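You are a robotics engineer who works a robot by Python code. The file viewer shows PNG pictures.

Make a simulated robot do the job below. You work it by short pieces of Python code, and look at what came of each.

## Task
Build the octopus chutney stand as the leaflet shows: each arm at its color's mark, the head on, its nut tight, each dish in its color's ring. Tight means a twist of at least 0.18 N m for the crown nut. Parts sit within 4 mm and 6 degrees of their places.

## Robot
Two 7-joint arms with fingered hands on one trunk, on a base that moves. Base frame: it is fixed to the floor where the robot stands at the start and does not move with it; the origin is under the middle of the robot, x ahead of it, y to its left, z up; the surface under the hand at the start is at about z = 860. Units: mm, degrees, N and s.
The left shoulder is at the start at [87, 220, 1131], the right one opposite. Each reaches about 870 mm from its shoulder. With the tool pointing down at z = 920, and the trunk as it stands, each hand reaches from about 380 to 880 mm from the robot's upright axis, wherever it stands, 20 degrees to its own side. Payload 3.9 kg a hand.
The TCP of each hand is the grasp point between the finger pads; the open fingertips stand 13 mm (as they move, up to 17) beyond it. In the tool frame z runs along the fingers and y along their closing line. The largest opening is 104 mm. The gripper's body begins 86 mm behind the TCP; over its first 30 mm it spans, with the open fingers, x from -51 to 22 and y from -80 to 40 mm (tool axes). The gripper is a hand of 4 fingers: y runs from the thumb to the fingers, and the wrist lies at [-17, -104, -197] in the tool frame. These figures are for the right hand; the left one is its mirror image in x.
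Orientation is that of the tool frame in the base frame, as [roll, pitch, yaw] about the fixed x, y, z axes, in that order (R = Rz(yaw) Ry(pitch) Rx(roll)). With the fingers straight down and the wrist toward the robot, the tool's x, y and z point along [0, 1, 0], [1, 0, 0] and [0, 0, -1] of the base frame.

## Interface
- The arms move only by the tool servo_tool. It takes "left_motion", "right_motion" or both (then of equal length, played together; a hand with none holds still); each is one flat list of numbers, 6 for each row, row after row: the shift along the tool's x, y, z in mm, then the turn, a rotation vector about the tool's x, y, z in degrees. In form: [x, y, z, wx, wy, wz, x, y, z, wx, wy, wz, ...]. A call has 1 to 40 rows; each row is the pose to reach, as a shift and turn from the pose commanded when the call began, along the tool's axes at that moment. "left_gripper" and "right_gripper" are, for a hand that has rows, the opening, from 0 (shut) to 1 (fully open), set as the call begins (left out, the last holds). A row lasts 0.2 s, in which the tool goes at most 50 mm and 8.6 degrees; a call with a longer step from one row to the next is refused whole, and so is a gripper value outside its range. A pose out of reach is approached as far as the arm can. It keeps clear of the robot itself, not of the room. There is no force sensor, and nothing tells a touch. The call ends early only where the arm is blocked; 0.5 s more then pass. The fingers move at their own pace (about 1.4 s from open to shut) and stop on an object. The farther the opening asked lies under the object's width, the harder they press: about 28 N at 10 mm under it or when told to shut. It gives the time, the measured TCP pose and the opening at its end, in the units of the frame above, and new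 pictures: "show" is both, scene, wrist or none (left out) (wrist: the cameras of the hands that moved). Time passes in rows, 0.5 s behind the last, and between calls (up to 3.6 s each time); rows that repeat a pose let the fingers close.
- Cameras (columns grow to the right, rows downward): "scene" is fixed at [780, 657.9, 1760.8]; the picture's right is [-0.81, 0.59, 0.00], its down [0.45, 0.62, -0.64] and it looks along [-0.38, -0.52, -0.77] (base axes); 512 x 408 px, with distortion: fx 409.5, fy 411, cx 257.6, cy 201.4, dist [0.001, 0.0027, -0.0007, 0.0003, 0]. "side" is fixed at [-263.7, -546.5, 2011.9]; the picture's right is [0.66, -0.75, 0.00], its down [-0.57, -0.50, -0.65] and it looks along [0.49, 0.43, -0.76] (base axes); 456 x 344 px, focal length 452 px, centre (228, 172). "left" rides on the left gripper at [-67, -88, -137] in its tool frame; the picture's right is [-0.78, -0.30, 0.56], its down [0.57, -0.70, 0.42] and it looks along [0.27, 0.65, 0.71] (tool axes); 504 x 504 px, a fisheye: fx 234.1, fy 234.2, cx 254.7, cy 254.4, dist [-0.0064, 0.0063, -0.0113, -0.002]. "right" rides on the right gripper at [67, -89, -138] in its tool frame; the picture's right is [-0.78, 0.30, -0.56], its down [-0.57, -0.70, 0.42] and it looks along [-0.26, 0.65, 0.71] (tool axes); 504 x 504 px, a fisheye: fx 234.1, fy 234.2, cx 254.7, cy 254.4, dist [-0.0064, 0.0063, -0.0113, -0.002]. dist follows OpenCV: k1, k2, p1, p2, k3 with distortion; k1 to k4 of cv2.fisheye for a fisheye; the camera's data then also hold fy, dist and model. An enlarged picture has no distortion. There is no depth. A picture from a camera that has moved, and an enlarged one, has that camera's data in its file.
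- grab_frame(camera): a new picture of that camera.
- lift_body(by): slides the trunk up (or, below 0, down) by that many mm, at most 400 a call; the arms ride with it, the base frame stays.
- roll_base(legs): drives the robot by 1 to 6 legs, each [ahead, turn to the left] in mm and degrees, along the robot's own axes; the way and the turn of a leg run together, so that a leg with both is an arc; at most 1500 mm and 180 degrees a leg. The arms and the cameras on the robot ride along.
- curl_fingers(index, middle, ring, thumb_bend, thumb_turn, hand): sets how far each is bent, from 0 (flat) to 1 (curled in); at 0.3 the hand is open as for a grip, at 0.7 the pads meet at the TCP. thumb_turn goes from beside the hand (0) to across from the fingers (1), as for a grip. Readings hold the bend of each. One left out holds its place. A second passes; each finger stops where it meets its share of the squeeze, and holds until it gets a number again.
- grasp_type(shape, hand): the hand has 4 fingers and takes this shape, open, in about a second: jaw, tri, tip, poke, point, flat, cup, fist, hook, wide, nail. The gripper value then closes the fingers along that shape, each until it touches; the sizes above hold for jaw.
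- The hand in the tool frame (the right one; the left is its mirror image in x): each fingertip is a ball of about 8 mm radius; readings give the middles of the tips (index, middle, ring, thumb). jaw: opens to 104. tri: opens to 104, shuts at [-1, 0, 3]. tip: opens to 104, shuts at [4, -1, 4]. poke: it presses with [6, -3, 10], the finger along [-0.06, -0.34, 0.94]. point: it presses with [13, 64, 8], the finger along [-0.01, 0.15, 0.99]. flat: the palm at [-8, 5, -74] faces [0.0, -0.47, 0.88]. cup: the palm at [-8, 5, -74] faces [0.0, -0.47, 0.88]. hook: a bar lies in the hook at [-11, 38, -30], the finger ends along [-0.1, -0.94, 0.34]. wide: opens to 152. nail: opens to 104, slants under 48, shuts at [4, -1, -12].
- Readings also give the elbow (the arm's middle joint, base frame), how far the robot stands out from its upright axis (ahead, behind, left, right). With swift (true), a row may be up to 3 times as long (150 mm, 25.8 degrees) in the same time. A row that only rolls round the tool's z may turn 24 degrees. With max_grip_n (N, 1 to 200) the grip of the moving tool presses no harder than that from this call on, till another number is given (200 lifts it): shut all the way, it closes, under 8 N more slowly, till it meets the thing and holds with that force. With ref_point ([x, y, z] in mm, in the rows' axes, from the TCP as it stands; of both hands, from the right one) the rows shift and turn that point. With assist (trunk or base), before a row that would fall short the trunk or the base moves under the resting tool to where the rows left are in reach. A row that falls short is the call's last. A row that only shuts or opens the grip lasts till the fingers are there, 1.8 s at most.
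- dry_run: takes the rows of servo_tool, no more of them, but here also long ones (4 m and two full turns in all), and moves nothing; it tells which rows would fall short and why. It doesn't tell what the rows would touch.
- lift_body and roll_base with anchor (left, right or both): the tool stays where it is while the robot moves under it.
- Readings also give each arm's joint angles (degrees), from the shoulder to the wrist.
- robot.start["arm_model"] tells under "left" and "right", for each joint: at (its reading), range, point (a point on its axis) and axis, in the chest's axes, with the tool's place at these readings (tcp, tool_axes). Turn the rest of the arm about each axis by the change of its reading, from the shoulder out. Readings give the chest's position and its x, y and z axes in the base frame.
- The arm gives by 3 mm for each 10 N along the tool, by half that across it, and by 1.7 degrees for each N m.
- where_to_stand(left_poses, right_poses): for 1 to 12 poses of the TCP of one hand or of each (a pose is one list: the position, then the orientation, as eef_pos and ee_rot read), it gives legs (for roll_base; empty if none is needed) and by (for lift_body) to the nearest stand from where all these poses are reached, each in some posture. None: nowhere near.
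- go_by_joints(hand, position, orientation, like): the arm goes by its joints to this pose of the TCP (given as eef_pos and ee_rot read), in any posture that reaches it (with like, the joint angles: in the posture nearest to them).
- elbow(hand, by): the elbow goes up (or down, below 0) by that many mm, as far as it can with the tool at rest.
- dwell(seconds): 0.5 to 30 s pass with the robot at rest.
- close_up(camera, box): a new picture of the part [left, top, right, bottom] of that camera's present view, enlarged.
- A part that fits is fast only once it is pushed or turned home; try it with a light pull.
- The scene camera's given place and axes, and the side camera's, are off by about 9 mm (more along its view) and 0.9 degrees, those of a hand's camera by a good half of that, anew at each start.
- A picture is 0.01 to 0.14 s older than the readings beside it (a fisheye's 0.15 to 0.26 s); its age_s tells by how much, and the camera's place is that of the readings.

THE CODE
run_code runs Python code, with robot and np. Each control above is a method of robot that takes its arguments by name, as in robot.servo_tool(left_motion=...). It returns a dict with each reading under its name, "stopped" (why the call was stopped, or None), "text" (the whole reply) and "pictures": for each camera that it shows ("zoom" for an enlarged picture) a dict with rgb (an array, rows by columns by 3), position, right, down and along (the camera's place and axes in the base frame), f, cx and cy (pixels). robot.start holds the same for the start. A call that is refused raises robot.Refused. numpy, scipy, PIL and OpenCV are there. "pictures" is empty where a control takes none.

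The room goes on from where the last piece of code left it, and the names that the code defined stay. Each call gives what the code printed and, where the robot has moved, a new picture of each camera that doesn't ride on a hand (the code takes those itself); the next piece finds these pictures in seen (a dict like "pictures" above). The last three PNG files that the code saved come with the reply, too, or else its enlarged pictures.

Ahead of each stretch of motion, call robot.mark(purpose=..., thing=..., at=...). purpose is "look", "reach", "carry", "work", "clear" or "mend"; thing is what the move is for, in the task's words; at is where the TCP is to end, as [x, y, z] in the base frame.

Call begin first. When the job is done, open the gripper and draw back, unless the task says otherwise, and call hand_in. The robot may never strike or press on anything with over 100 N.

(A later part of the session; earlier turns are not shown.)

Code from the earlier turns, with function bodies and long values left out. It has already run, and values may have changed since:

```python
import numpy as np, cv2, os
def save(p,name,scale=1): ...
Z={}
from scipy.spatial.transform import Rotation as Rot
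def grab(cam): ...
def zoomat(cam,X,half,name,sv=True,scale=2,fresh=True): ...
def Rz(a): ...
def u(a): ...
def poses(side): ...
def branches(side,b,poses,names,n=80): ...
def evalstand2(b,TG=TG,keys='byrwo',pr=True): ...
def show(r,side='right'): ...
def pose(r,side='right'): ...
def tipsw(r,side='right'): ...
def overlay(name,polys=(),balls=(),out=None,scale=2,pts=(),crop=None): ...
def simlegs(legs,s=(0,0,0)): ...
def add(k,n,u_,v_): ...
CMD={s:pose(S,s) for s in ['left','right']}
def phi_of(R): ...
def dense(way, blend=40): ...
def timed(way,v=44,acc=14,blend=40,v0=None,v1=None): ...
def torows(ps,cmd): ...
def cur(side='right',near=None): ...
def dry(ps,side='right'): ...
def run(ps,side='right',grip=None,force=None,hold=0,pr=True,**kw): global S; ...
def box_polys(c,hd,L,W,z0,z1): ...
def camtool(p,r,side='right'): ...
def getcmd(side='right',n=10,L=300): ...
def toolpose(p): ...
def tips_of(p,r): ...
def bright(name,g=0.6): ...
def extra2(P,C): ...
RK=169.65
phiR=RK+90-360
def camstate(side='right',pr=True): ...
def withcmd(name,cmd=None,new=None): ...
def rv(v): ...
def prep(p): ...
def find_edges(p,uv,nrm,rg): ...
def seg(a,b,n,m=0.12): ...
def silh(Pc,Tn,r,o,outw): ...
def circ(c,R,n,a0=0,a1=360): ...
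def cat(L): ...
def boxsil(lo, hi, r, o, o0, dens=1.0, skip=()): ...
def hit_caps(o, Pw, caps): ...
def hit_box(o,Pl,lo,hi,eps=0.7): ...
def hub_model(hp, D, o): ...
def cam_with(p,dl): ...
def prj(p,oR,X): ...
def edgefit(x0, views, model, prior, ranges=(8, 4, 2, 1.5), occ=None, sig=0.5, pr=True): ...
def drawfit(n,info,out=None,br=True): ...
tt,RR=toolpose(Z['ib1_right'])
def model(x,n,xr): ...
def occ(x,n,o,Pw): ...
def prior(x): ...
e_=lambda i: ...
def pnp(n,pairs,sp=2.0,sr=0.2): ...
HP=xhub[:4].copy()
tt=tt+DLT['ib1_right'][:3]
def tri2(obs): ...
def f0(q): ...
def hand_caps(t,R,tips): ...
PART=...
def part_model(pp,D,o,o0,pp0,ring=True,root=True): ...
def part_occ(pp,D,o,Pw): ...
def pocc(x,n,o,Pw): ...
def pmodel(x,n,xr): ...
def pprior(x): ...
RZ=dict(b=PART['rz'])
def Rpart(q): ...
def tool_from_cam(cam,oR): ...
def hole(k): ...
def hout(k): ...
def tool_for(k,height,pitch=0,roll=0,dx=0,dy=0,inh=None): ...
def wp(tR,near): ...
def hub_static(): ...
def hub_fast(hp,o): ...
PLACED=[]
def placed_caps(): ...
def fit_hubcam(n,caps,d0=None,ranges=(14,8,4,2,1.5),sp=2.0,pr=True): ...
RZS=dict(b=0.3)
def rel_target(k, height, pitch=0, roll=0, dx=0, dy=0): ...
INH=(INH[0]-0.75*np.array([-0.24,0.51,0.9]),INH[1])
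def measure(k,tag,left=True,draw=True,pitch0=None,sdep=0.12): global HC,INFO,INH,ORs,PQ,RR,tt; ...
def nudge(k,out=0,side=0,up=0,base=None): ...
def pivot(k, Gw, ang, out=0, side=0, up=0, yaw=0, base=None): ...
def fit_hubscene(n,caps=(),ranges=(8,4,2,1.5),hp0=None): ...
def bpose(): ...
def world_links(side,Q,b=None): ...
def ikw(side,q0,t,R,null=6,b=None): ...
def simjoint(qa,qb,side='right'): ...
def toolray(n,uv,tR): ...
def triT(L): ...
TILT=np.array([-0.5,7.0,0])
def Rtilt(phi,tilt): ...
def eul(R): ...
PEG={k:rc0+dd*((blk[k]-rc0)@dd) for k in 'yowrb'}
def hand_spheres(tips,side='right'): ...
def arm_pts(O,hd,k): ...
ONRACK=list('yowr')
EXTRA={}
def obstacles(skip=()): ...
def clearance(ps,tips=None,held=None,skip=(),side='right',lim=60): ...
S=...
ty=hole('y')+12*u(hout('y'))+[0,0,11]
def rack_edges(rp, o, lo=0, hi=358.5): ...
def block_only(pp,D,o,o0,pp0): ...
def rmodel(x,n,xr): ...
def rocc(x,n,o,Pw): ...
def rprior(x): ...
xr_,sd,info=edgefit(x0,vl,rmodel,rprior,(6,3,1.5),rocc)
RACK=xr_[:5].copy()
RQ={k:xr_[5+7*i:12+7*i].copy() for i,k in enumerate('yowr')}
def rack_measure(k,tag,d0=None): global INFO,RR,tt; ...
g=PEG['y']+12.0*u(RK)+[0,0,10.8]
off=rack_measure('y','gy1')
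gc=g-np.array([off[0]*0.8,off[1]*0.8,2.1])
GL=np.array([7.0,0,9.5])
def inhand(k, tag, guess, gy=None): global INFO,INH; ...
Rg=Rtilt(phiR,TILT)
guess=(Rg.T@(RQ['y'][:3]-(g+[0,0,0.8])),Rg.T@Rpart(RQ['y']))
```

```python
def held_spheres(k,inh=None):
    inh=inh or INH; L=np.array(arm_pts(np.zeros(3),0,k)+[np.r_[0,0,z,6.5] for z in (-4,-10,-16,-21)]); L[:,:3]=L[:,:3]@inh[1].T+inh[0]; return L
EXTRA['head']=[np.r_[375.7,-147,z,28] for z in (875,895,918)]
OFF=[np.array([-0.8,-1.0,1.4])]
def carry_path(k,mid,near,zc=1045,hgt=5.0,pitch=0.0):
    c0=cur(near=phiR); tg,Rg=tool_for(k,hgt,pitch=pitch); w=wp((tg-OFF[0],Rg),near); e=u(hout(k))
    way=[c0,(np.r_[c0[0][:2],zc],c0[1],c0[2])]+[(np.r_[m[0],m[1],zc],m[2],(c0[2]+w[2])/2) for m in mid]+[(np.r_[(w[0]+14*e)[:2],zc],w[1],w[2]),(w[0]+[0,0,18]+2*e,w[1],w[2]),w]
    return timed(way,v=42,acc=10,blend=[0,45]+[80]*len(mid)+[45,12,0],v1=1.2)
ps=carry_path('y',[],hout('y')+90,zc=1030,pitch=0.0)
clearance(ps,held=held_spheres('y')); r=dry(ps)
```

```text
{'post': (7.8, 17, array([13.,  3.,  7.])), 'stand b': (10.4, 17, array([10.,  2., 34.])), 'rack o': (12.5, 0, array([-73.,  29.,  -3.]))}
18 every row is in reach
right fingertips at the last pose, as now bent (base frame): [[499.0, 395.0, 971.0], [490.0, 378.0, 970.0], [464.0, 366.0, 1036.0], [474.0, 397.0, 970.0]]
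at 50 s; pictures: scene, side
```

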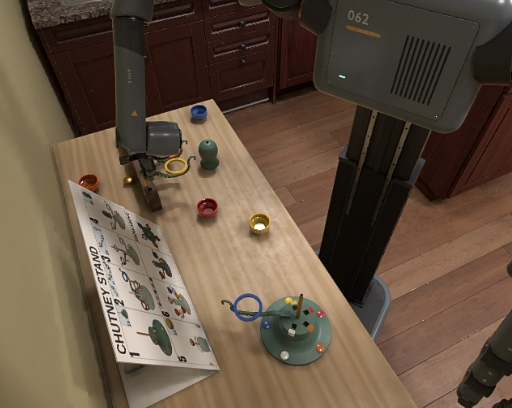

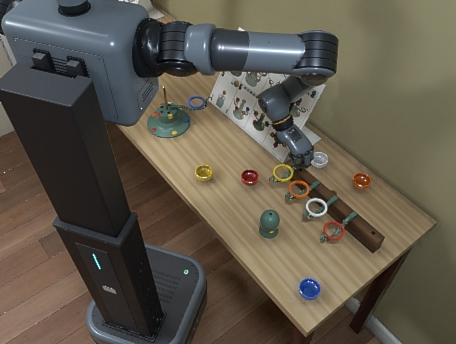

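```python
robot.mark(purpose='carry',thing='yellow arm',at=[float(v) for v in tool_for('y',-26.5)[0]])
run(ps,hold=2)
measure('y','iy1',left=True,sdep=0.5)
```

```text
t 54.5 stop None pos [483.3, 394.5, 972.9] rot [177.7, -2.2, 66.4] w 5.3
  q [73.1, 16.9, -104.0, 95.1, -133.6, 94.6, -27.6] chest [131.5, 256.7, 1440.0] base [131.0, 254.6, 22.6]
  tips [[8.1, 13.5, 3.9], [-11.4, 12.2, 3.4], [-29.6, -3.8, -64.5], [-0.8, -9.8, 2.4]] bend [0.66, 0.67, 1.0, 0.7, 1.0]
  err [-0.15  1.46 -0.55] [0.09 0.1  0.02]
  hub inliers 128 of 129
  right cam delta [-1.3  -0.5   1.28 -0.07 -0.04  0.08] | tool-cmd [-2.52  0.82  1.17] [-0.03  0.05  0.01]
   iy1p_left n 123 med|e| 0.12 inl 118
  left cam delta [-2.41  0.04  0.06  0.07 -0.11 -0.01]
   iy1p_right n 58 med|e| 0.25 inl 40
   iy1r_right n 7 med|e| 1.48 inl 2
   iy1p_left n 31 med|e| 0.38 inl 22
  TIP rel hole (out,side,up) [-2.95 -2.52  4.97]  yaw err 0.96 pitch 2.61 roll -0.94 rz 17.8 sd [0.04 0.05 0.09 0.12 0.06 0.09]
  O rel hole [-1.75 -2.06 31.4 ] in hand [11.24  2.68 12.91] change [ 0.81  0.28 -0.13] [-0.93  2.66  0.96]
  post top in tool [ 34.07   7.98 -57.73]
at 55 s; pictures: scene, side, iy1_right_fit.png, iy1p_right_fit.png, iy1p_left_fit.png
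```

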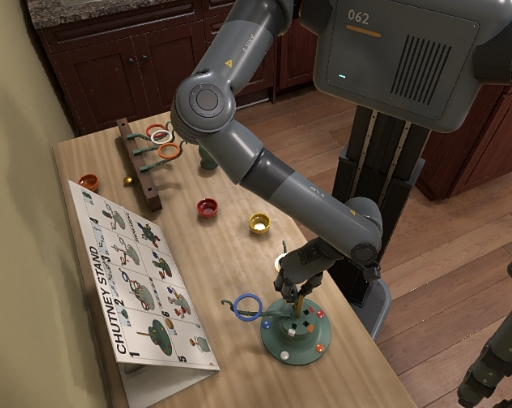

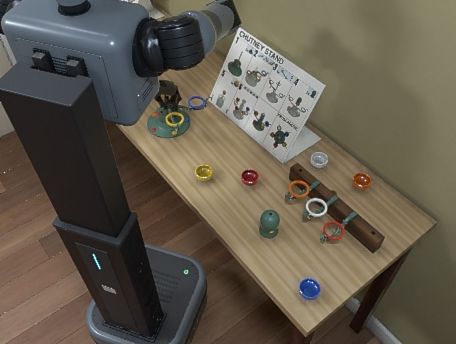

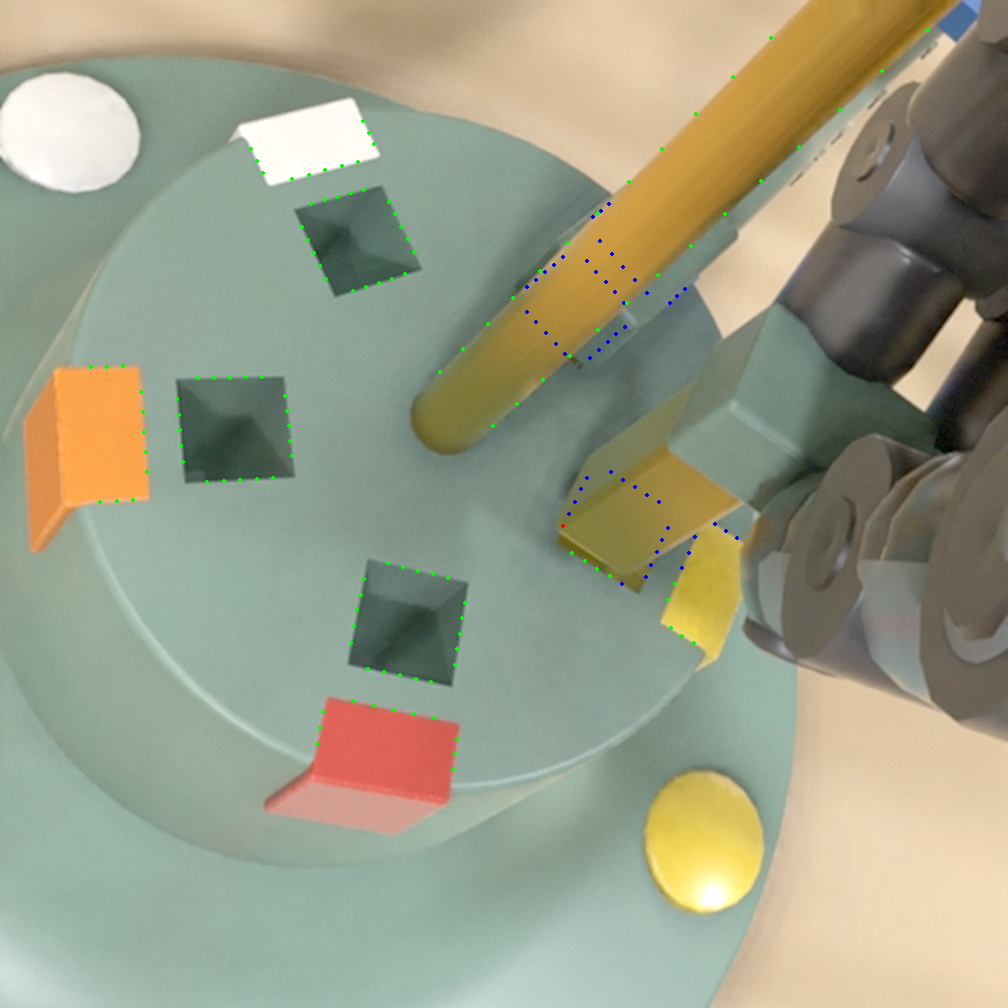

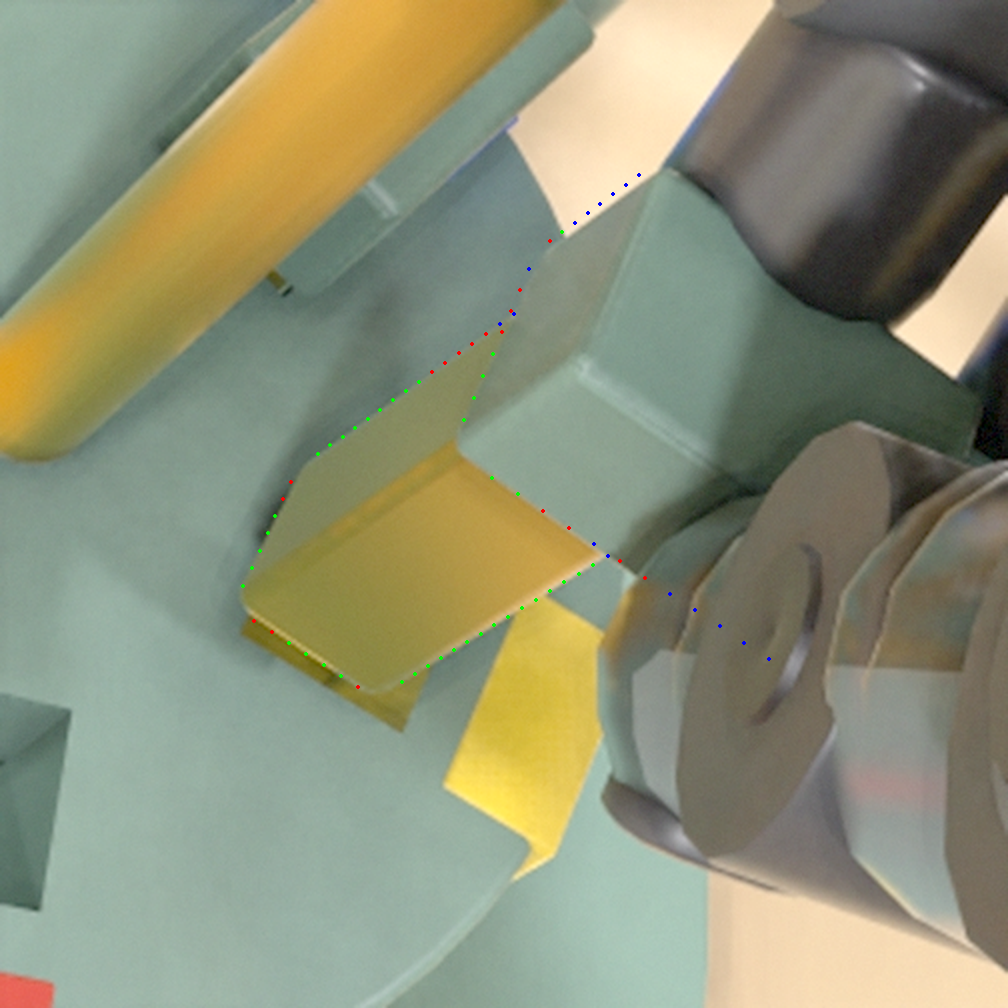

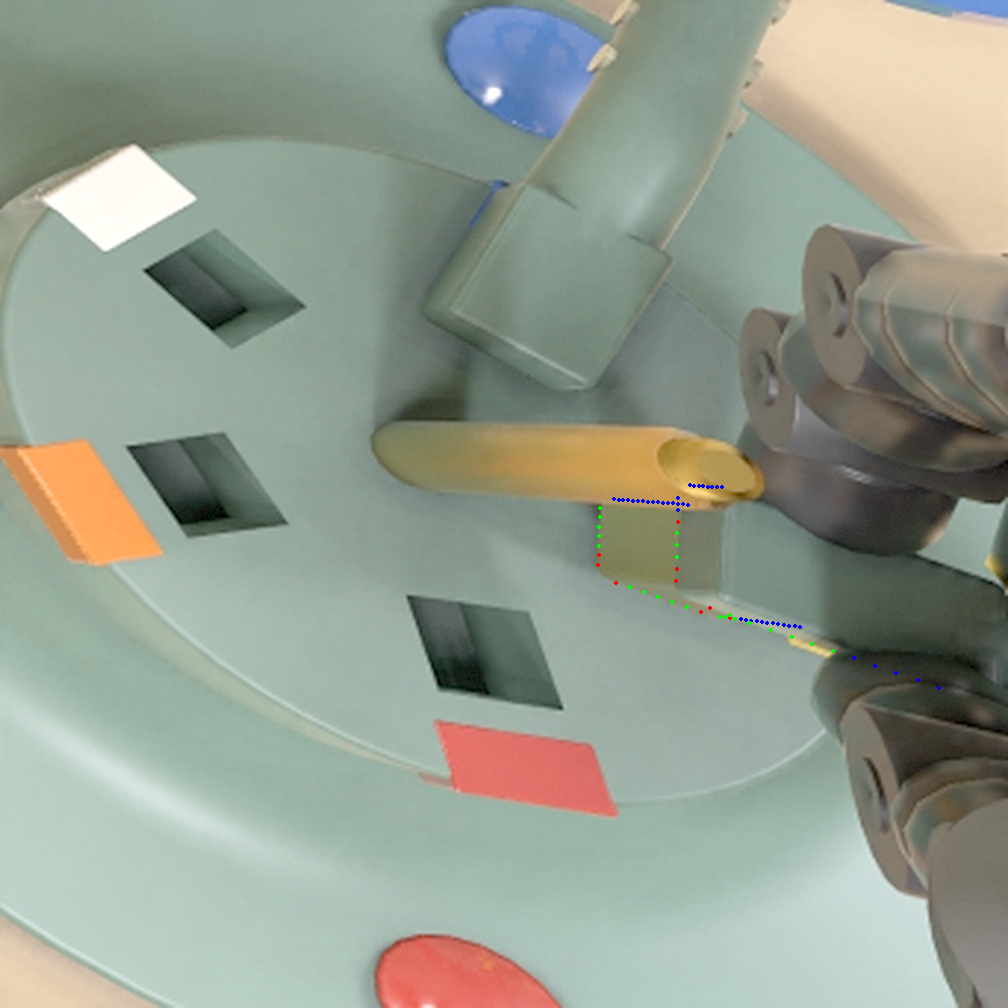

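```python
INH0=INH
inhand('y','iy1h',INH,gy=2.4)
OFF=[tt-CMD['right'][0]]
measure('y','iy1',left=True,sdep=0.5,draw=False); drawfit('iy1p_right',INFO); drawfit('iy1r_right',INFO)
zoomat('side',hole('y')+40*u(hout('y'))+[0,0,30],22,'iy1_side')
```

```text
inliers 97 O in hand [11.15  2.57 12.87] grip pt [4.02 2.83 3.47] yaw -1.8293291621310601 pitch 2.900354904856029 roll -0.8285253092196039
  hub inliers 126 of 127
  right cam delta [-1.3  -0.47  1.27 -0.07 -0.04  0.08] | tool-cmd [-2.52  0.83  1.18] [-0.04  0.06  0.  ]
   iy1p_left n 121 med|e| 0.11 inl 120
  left cam delta [-2.18 -0.06  0.08  0.08 -0.1  -0.02]
   iy1p_right n 66 med|e| 0.41 inl 41
   iy1r_right n 42 med|e| 0.15 inl 42
   iy1p_left n 31 med|e| 0.36 inl 28
  TIP rel hole (out,side,up) [-2.93 -2.49  4.94]  yaw err -1.33 pitch 2.74 roll -1.01 rz 17.2 sd [0.03 0.03 0.08 0.04 0.05 0.06]
  O rel hole [-1.66 -2.05 31.38] in hand [11.15  2.69 12.93] change [0.   0.12 0.06] [-0.24 -0.11 -0.23]
  post top in tool [ 34.06   7.99 -57.74]
at 55 s; pictures: iy1p_right_fit.png, iy1r_right_fit.png, iy1_side.png
```

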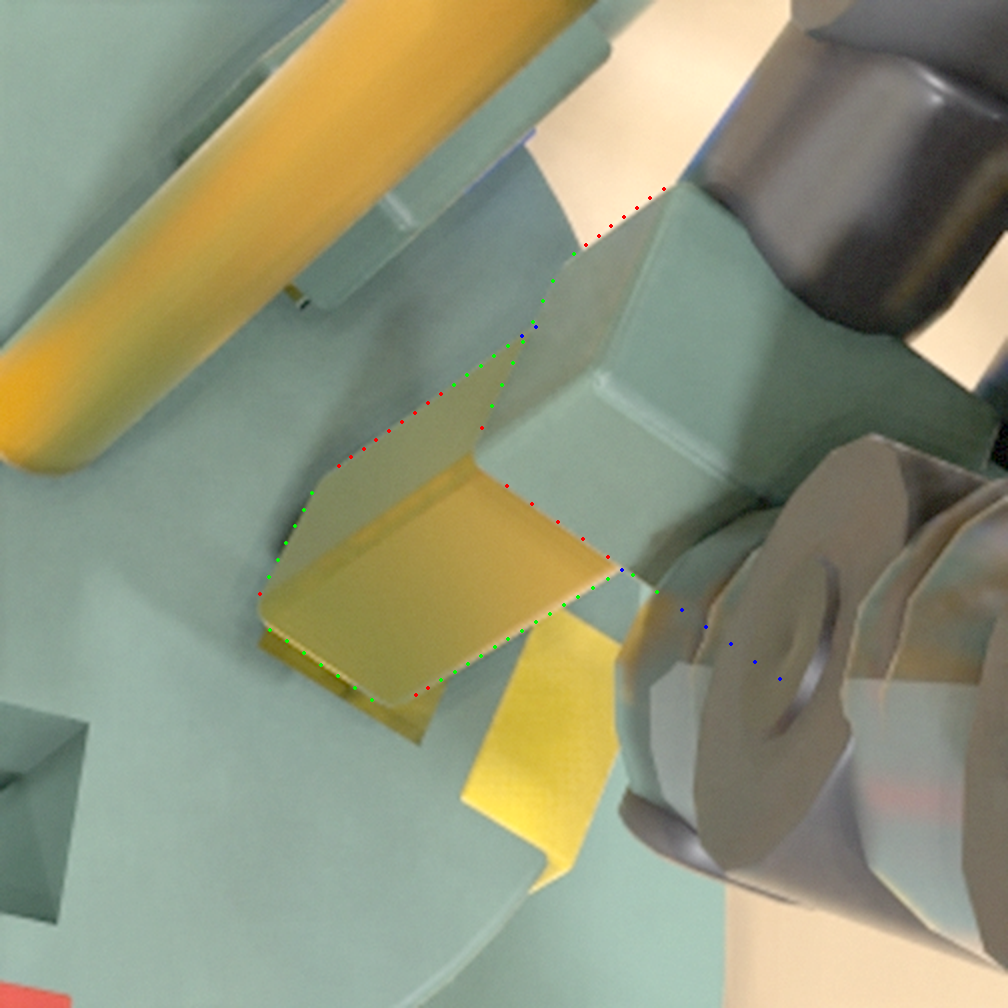

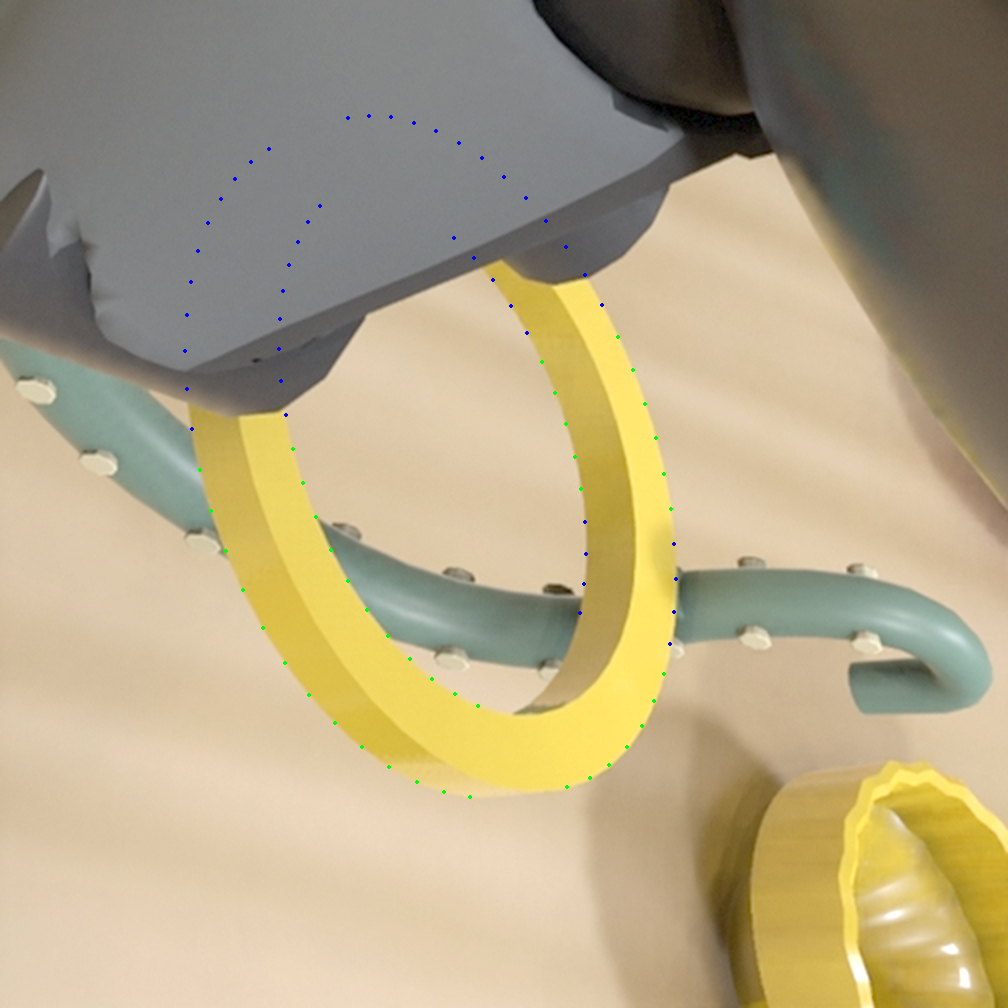

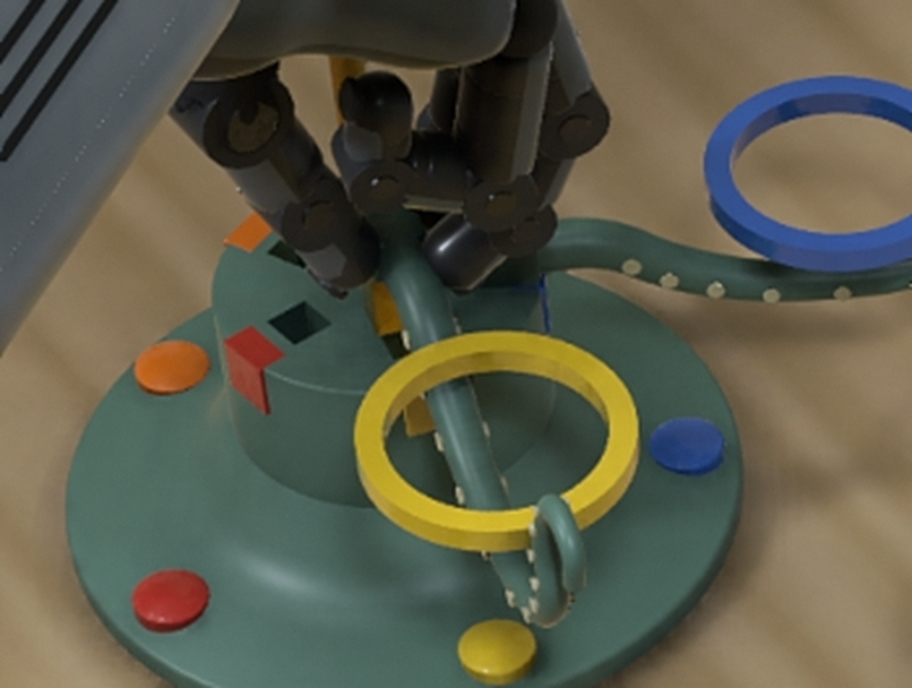

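```python
OFF=[tt-CMD['right'][0]]
tg=rel_target('y',1.3,pitch=0.5,dx=0.25)
run(timed([cur(near=-24),wp(tg,-24)],v=4,acc=2,v1=0.5),hold=1)
measure('y','iy2',left=True,sdep=0.15,draw=False); drawfit('iy2p_right',INFO); drawfit('iy2p_left',INFO)
```

```text
t 56.2 stop None pos [485.2, 390.9, 971.1] rot [176.7, 0.1, 67.7] w 5.4
  q [73.5, 16.2, -104.7, 94.1, -132.8, 95.2, -29.9] chest [131.4, 256.8, 1440.0] base [131.0, 254.6, 22.7]
  tips [[7.7, 13.0, 4.7], [-11.4, 12.2, 3.4], [-29.6, -3.8, -64.5], [-0.8, -9.8, 2.4]] bend [0.66, 0.67, 1.0, 0.7, 1.0]
  err [0.55 0.3  0.86] [ 0.03  0.05 -0.03]
  hub inliers 126 of 127
  right cam delta [-2.95 -0.65  2.19 -0.23  0.01  0.2 ] | tool-cmd [-2.7  -0.92  2.29] [-0.21 -0.09  0.1 ]
   iy2p_left n 122 med|e| 0.12 inl 117
  left cam delta [-2.34 -0.02  0.11  0.05 -0.12 -0.02]
   iy2p_right n 63 med|e| 0.51 inl 38
   iy2r_right n 42 med|e| 0.18 inl 42
   iy2p_left n 28 med|e| 0.38 inl 21
  TIP rel hole (out,side,up) [2.31 0.44 2.28]  yaw err 0.82 pitch 0.35 roll 0.09 rz 17.2 sd [0.03 0.04 0.08 0.04 0.05 0.06]
  O rel hole [ 2.47  0.4  28.75] in hand [10.84  2.49 13.04] change [-0.3  -0.2   0.11] [-0.12 -0.05  0.72]
  post top in tool [ 34.95   7.61 -61.15]
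at 56 s; pictures: scene, side, iy2p_right_fit.png, iy2p_left_fit.png
```

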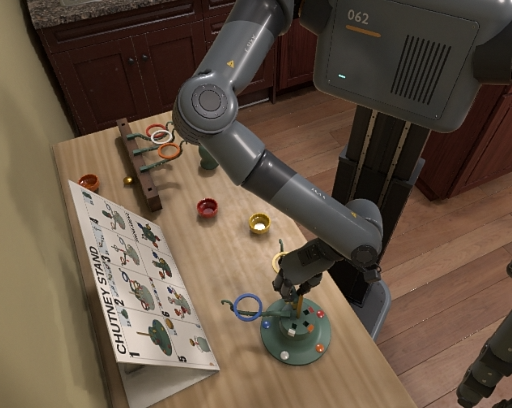

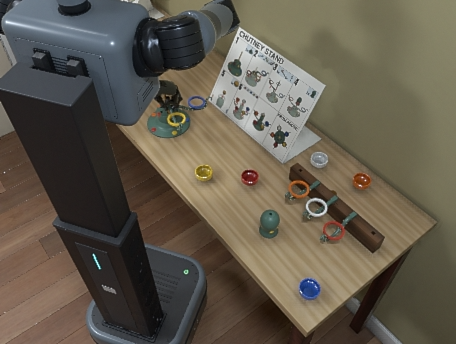

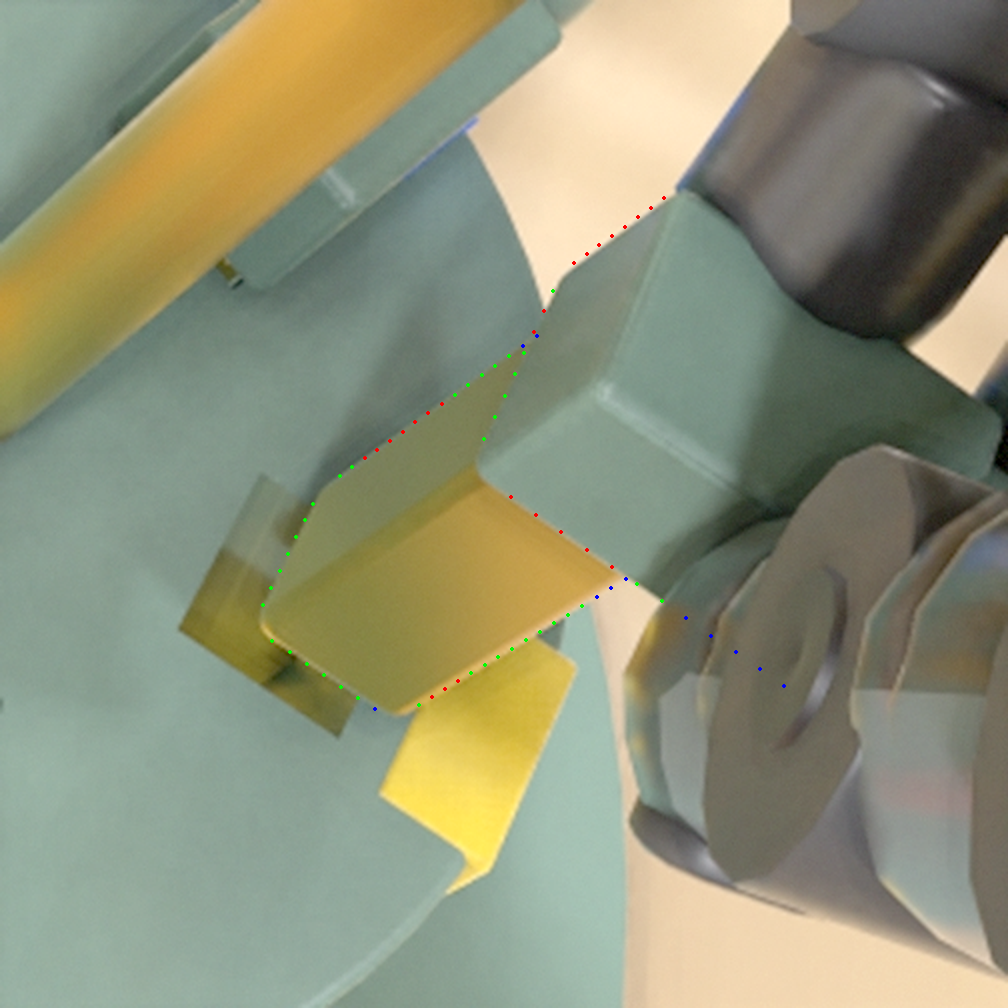

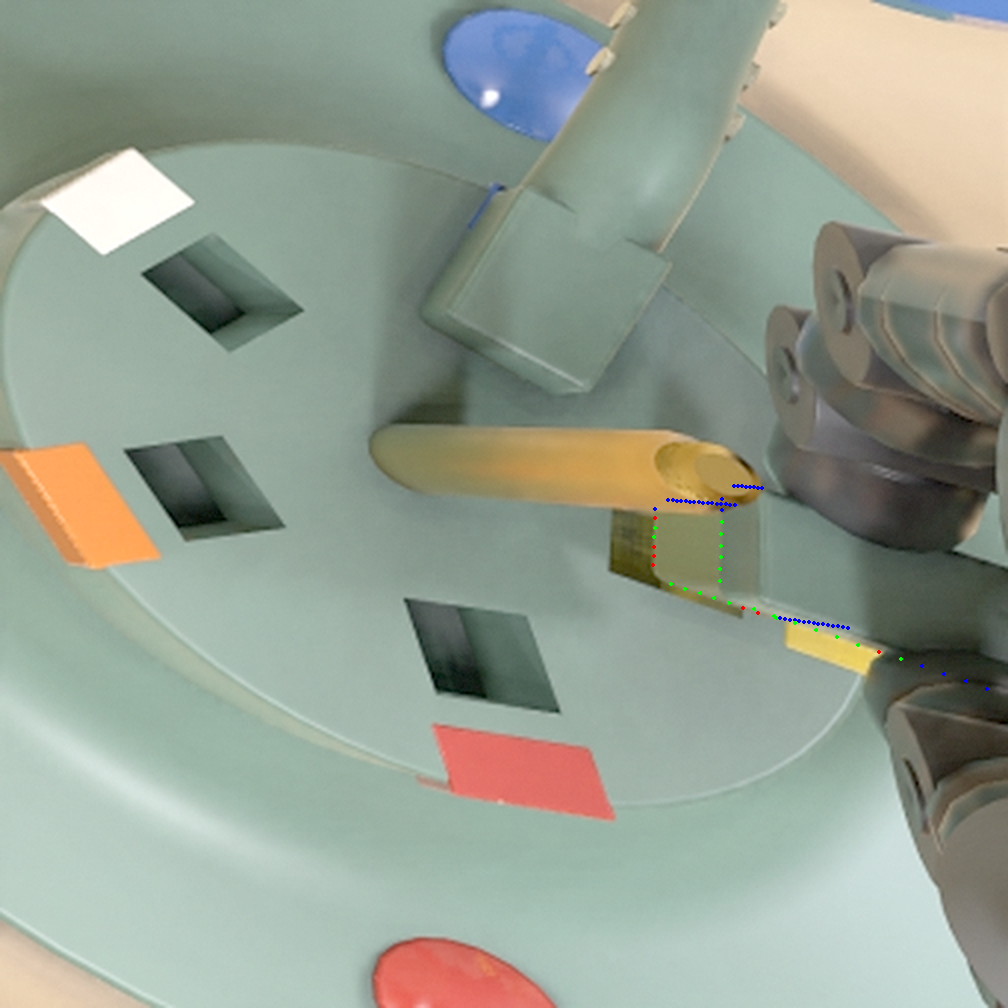

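```python
OFF=[tt-CMD['right'][0]]
run([nudge('y',-1.2,-0.2,-0.5),nudge('y',-2.15,-0.4,-1.0)],hold=2)
measure('y','iy3',left=True,sdep=0.15,draw=False); drawfit('iy3p_right',INFO)
```

```text
t 57.0 stop None pos [485.0, 392.6, 969.7] rot [176.7, 0.0, 67.7] w 5.4
  q [73.4, 15.9, -104.6, 93.5, -132.8, 95.0, -30.2] chest [131.6, 256.6, 1440.0] base [131.0, 254.6, 22.7]
  tips [[7.7, 13.0, 4.7], [-11.4, 12.2, 3.4], [-29.6, -3.8, -64.5], [-0.8, -9.8, 2.4]] bend [0.66, 0.67, 1.0, 0.7, 1.0]
  err [-0.18 -0.13  0.46] [ 0.13  0.01 -0.03]
  hub inliers 124 of 126
  right cam delta [-2.55 -0.44  2.42 -0.09 -0.11  0.08] | tool-cmd [-2.09 -0.42  2.06] [-0.01 -0.07 -0.04]
   iy3p_left n 123 med|e| 0.10 inl 117
  left cam delta [-2.13  0.05  0.19  0.08 -0.08 -0.02]
   iy3p_right n 66 med|e| 0.39 inl 39
   iy3r_right n 42 med|e| 0.25 inl 42
   iy3p_left n 26 med|e| 0.23 inl 20
  TIP rel hole (out,side,up) [-0.71  0.27  1.23]  yaw err 0.76 pitch 0.57 roll 0.04 rz 17.1 sd [0.03 0.04 0.08 0.04 0.04 0.06]
  O rel hole [-0.45  0.26 27.7 ] in hand [10.88  2.4  12.89] change [ 0.04 -0.08 -0.15] [0.04 0.05 0.08]
  post top in tool [ 32.3    7.44 -62.28]
at 57 s; pictures: scene, side, iy3p_right_fit.png
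```

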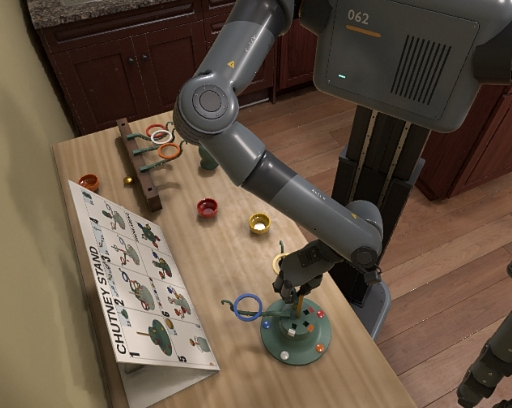

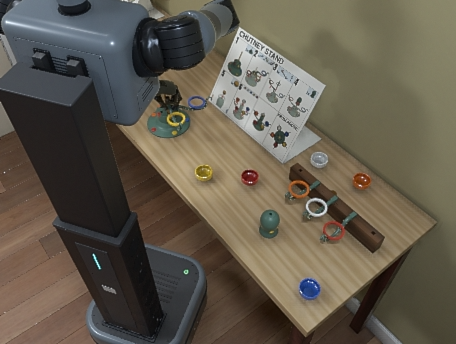

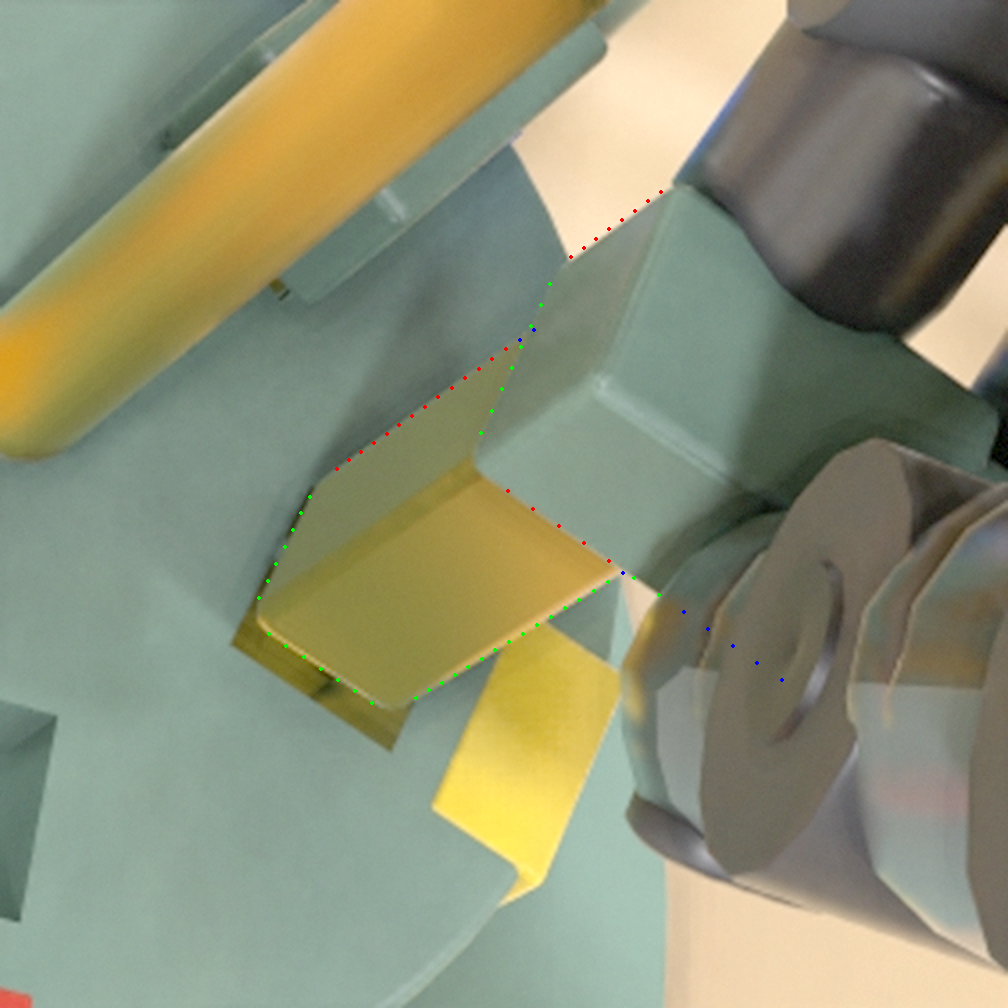

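```python
OFF=[tt-CMD['right'][0]]
robot.mark(purpose='work',thing='yellow arm',at=[float(v) for v in tool_for('y',-26.5)[0]])
run([nudge('y',0.35,-0.2,-0.5),nudge('y',0.4,-0.25,-1.8),nudge('y',0.4,-0.25,-3.3),nudge('y',0.4,-0.25,-4.5)])
measure('y','iy4',left=False,sdep=0.05,draw=False); drawfit('iy4p_right',INFO)
```

```text
t 58.1 stop None pos [485.3, 392.4, 965.7] rot [176.7, 0.0, 67.7] w 5.4
  q [72.9, 15.6, -105.0, 92.8, -133.2, 94.5, -30.1] chest [131.4, 256.6, 1440.0] base [131.0, 254.6, 22.7]
  tips [[7.7, 13.0, 4.7], [-11.4, 12.2, 3.4], [-29.6, -3.8, -64.5], [-0.8, -9.8, 2.4]] bend [0.66, 0.67, 1.0, 0.7, 1.0]
  err [ 0.51 -0.06  0.96] [ 0.13  0.01 -0.03]
  hub inliers 127 of 128
  right cam delta [-2.11 -0.38  2.03 -0.07 -0.15  0.1 ] | tool-cmd [-1.68 -1.73  1.91] [ 0.   -0.04 -0.  ]
   iy4p_right n 51 med|e| 0.35 inl 30
   iy4r_right n 42 med|e| 0.17 inl 42
  TIP rel hole (out,side,up) [ 0.31  0.29 -3.53]  yaw err 1.13 pitch 1.31 roll -0.88 rz 17.4 sd [0.04 0.05 0.09 0.04 0.06 0.08]
  O rel hole [ 0.91  0.71 22.93] in hand [10.95  2.2  12.99] change [ 0.07 -0.2   0.1 ] [-0.89  0.74  0.32]
  post top in tool [ 33.73   7.08 -66.97]
at 58 s; pictures: scene, side, iy4p_right_fit.png
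```

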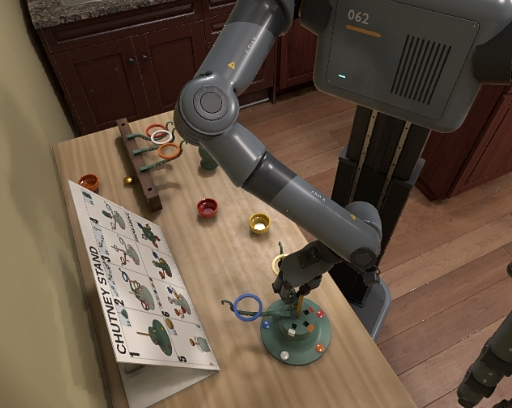

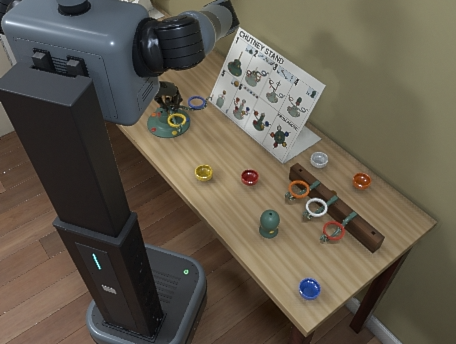

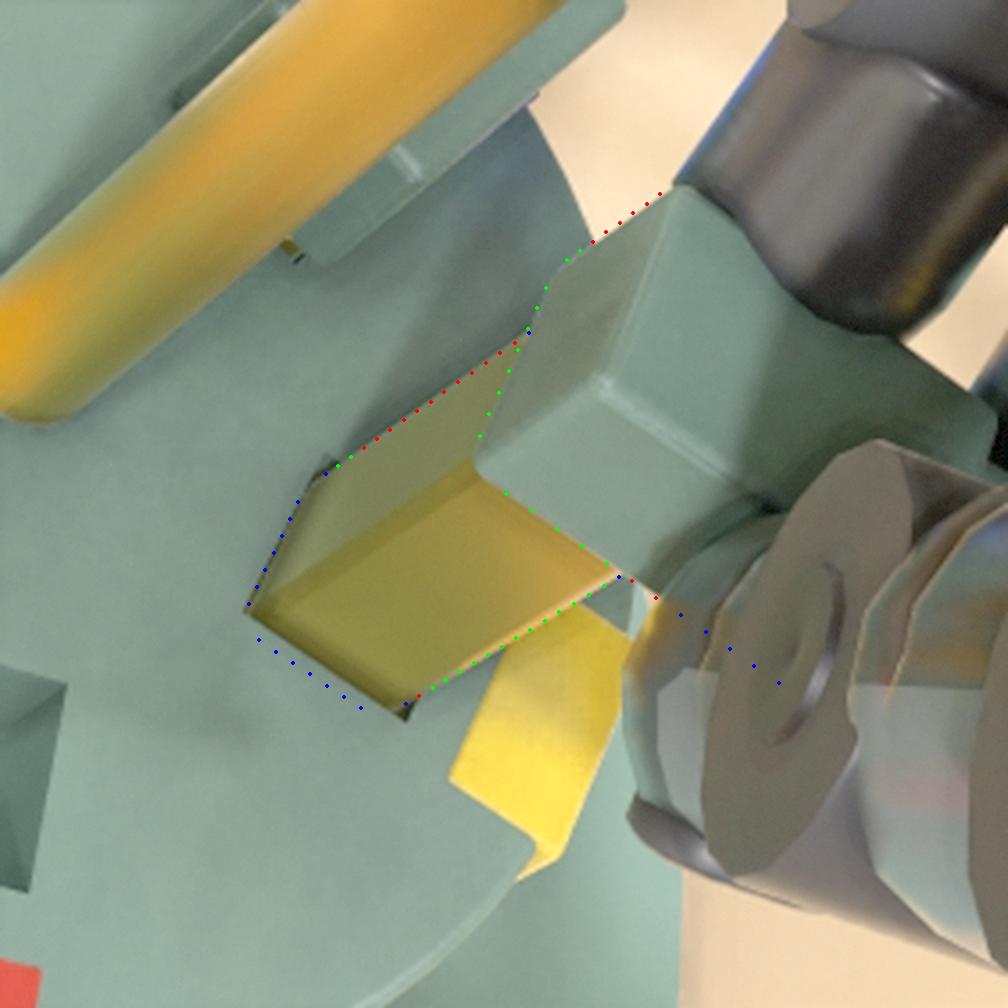

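```python
OFF=[tt-CMD['right'][0]]
fin=nudge('y',-0.6,-0.6,-22.9); clearance([(fin[0]+OFF[0],fin[1])])
run([nudge('y',-0.3,-0.3,-2),nudge('y',-0.5,-0.5,-6),nudge('y',-0.6,-0.6,-11),nudge('y',-0.6,-0.6,-16),nudge('y',-0.6,-0.6,-20),nudge('y',-0.6,-0.6,-23),nudge('y',-0.6,-0.6,-24.6)],hold=1)
measure('y','iy5',left=False,sdep=0.2,draw=False); drawfit('iy5p_right',INFO)
zoomat('side',hole('y')+30*u(hout('y'))+[0,0,10],22,'iy5_side')
```

```text
{'post': (11.3, 0, array([   0.,   20., -100.])), 'stand b': (3.6, 0, array([ 9., 29., -9.]))}
t 59.9 stop None pos [483.6, 393.3, 944.3] rot [176.6, -0.1, 67.7] w 5.1
  q [70.9, 13.5, -106.3, 89.0, -134.6, 92.7, -30.1] chest [129.4, 254.3, 1439.9] base [131.0, 254.6, 22.6]
  tips [[7.7, 13.0, 4.7], [-11.0, 11.2, 3.3], [-29.6, -3.8, -64.5], [-0.1, -11.0, 2.6]] bend [0.66, 0.68, 1.0, 0.7, 1.0]
  err [-0.89  0.04  4.16] [ 0.18 -0.12 -0.03]
  hub inliers 106 of 117
  right cam delta [-0.96  0.39  1.64 -0.14 -0.2   0.09] | tool-cmd [-2.43 -0.88  5.01] [ 0.07 -0.13 -0.08]
   iy5p_right n 22 med|e| 0.10 inl 21
   iy5r_right n 45 med|e| 0.08 inl 45
  TIP rel hole (out,side,up) [ -0.13   0.25 -25.4 ]  yaw err -1.02 pitch 0.14 roll 1.16 rz 17.1 sd [0.12 0.14 0.25 0.09 0.09 0.09]
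  O rel hole [-0.07 -0.29  1.06] in hand [10.82  2.78 13.42] change [-0.13  0.57  0.43] [ 2.01 -1.28 -2.06]
  post top in tool [ 32.73  10.   -88.26]
at 60 s; pictures: scene, side, iy5p_right_fit.png, iy5_side.png
```

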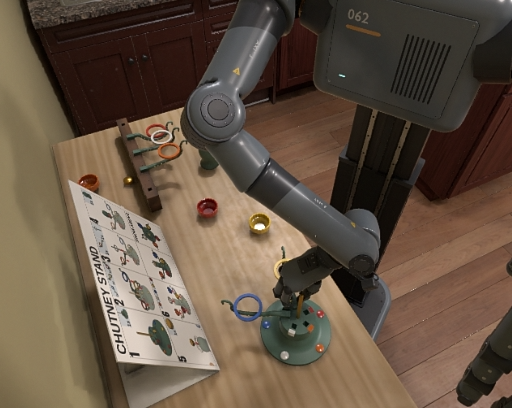

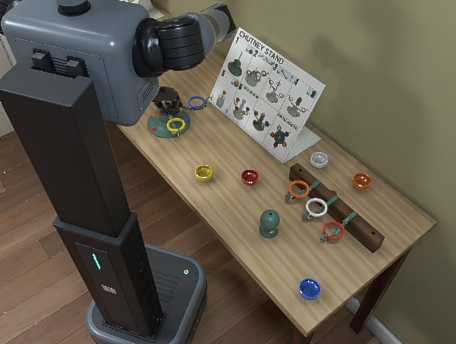

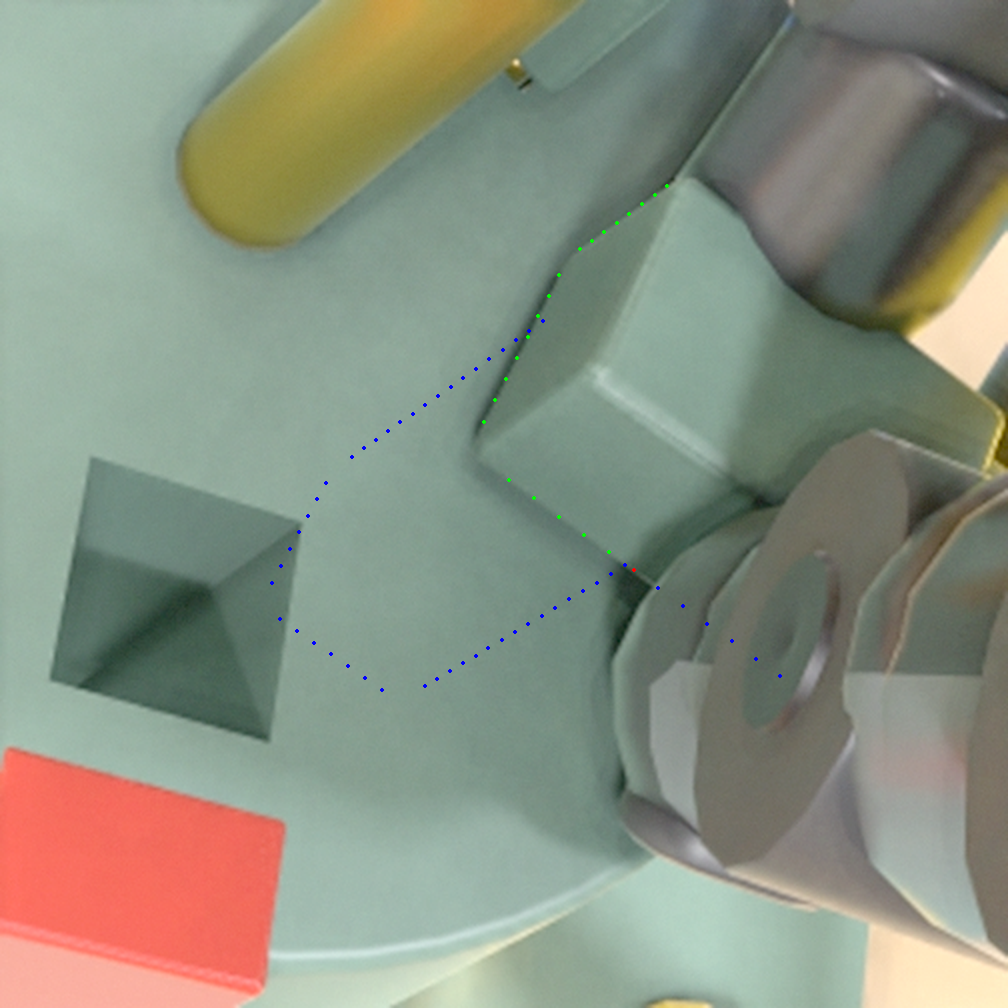

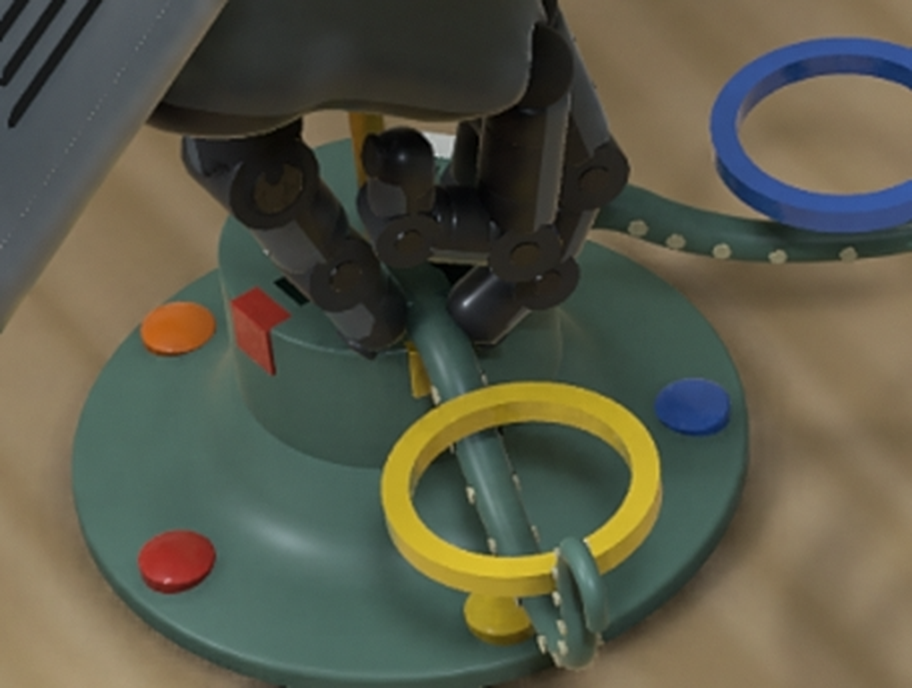

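```python
PLACED.append('y')
TILT=np.array([0.5,7.0,0])
g=PEG['r']+12.0*u(RK)+[0,0,11.5]
OFFR=np.array([-0.6,0.7,1.6])
def back_path(k,g,near,zc=1040,mid=(),tilt=None,start=None,hov=15):
    tilt=TILT if tilt is None else tilt
    c0=start or cur(near=near); e=u(hout(k))
    way=[c0,(np.r_[(c0[0]+7*e)[:2],zc],c0[1],c0[2])]+[(np.r_[m[0],m[1],m[3] if len(m)>3 else zc],m[2],tilt/2) for m in mid]+[(np.r_[g[:2],zc],phiR,tilt),(g-OFFR+[0,0,40],phiR,tilt),(g-OFFR+[0,0,hov],phiR,tilt)]
    return timed(way,v=44,acc=11,blend=[0,30]+[80]*len(mid)+[50,10,0],v1=1.5)
st=wp(nudge('y',0,0,2.2),-24)
ps=back_path('y',g,-24,start=st,zc=1030)
opentips=[[8,17,4],[-11,17,4],[-30,-6,-55],[0,-18,2.5]]
clearance(ps,tips=opentips)
tr=hole('r')+12*u(hout('r'))+[0,0,12]
r=dry(ps+timed([(g,phiR,TILT),(np.r_[g[:2],1040],phiR,TILT),(np.r_[tr[:2],1040],hout('r')-270),(tr,hout('r')-270)],blend=20))
```

```text
{'post': (13.6, 0, array([   0.,   20., -100.])), 'stand b': (4.7, 0, array([ 8., 17.,  4.])), 'stand y': (2.7, 0, array([-11.,  17.,   4.])), 'rack o': (45.3, 15, array([-11.,  17.,   4.])), 'rack w': (35.4, 23, array([  0., -30., -12.])), 'rack r': (5.1, 23, array([-11.,  17.,   4.]))}
40 every row is in reach
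right fingertips at the last pose, as now bent (base frame): [[471.0, 411.0, 939.0], [453.0, 415.0, 940.0], [435.0, 432.0, 1007.0], [466.0, 435.0, 940.0]]
at 60 s; pictures: scene, side
```

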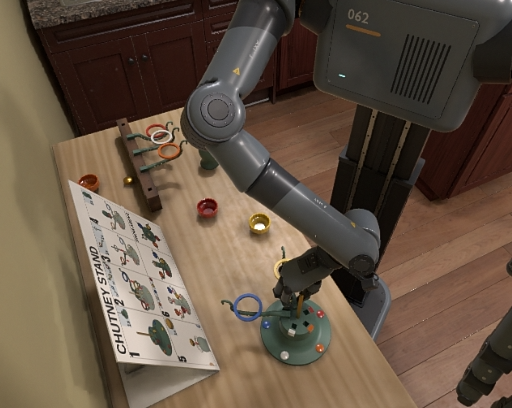

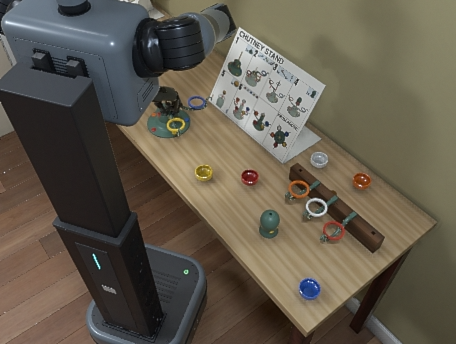

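```python
robot.mark(purpose='clear',thing='yellow arm',at=[float(v) for v in np.r_[st[0][:2],1030]])
run([nudge('y',0,0,2.2)],grip=0.21,pr=False); print(S['right_fingertips'])
robot.mark(purpose='reach',thing='red arm',at=[float(v) for v in g])
run(ps,hold=1)
off=rack_measure('r','gr1')
zoomat('scene',HP[:3]+[10,-30,12],50,'y_done_scene')
```

```text
[[7.8, 15.6, 4.3], [-10.7, 14.6, 4.9], [-29.6, -3.8, -64.5], [0.7, -12.0, 3.4]]
t 65.9 stop None pos [535.3, -323.0, 945.7] rot [-179.4, -7.0, -10.3] w 23.8
  q [49.4, 97.3, -127.1, 83.0, -118.9, 32.2, -23.9] chest [129.9, 255.4, 1439.9] base [131.0, 254.6, 22.7]
  tips [[7.8, 19.5, 4.2], [-11.0, 19.6, 4.4], [-29.3, -7.6, -53.9], [0.1, -20.7, 2.6]] bend [0.62, 0.62, 0.95, 0.61, 1.0]
  err [-1.17 -0.72  0.46] [ 0.1  -0.02  0.09]
   gr1_right n 85 med|e| 0.11 inl 79
   gr1r_right n 31 med|e| 0.20 inl 29
  delta [ 0.47  0.07  0.89 -0.27 -0.01 -0.11] sd [0.17 0.46 0.19] | tool-cmd [-0.36  0.26  0.79] [0.04 0.02 0.01]
  tips rel peg (out,side,up) [[3.4, 19.9, 22.3], [22.1, 19.9, 19.8], [11.3, -20.3, 23.3]]
at 66 s; pictures: scene, side, gr1_right_fit.png, gr1r_right_fit.png, y_done_scene.png
```

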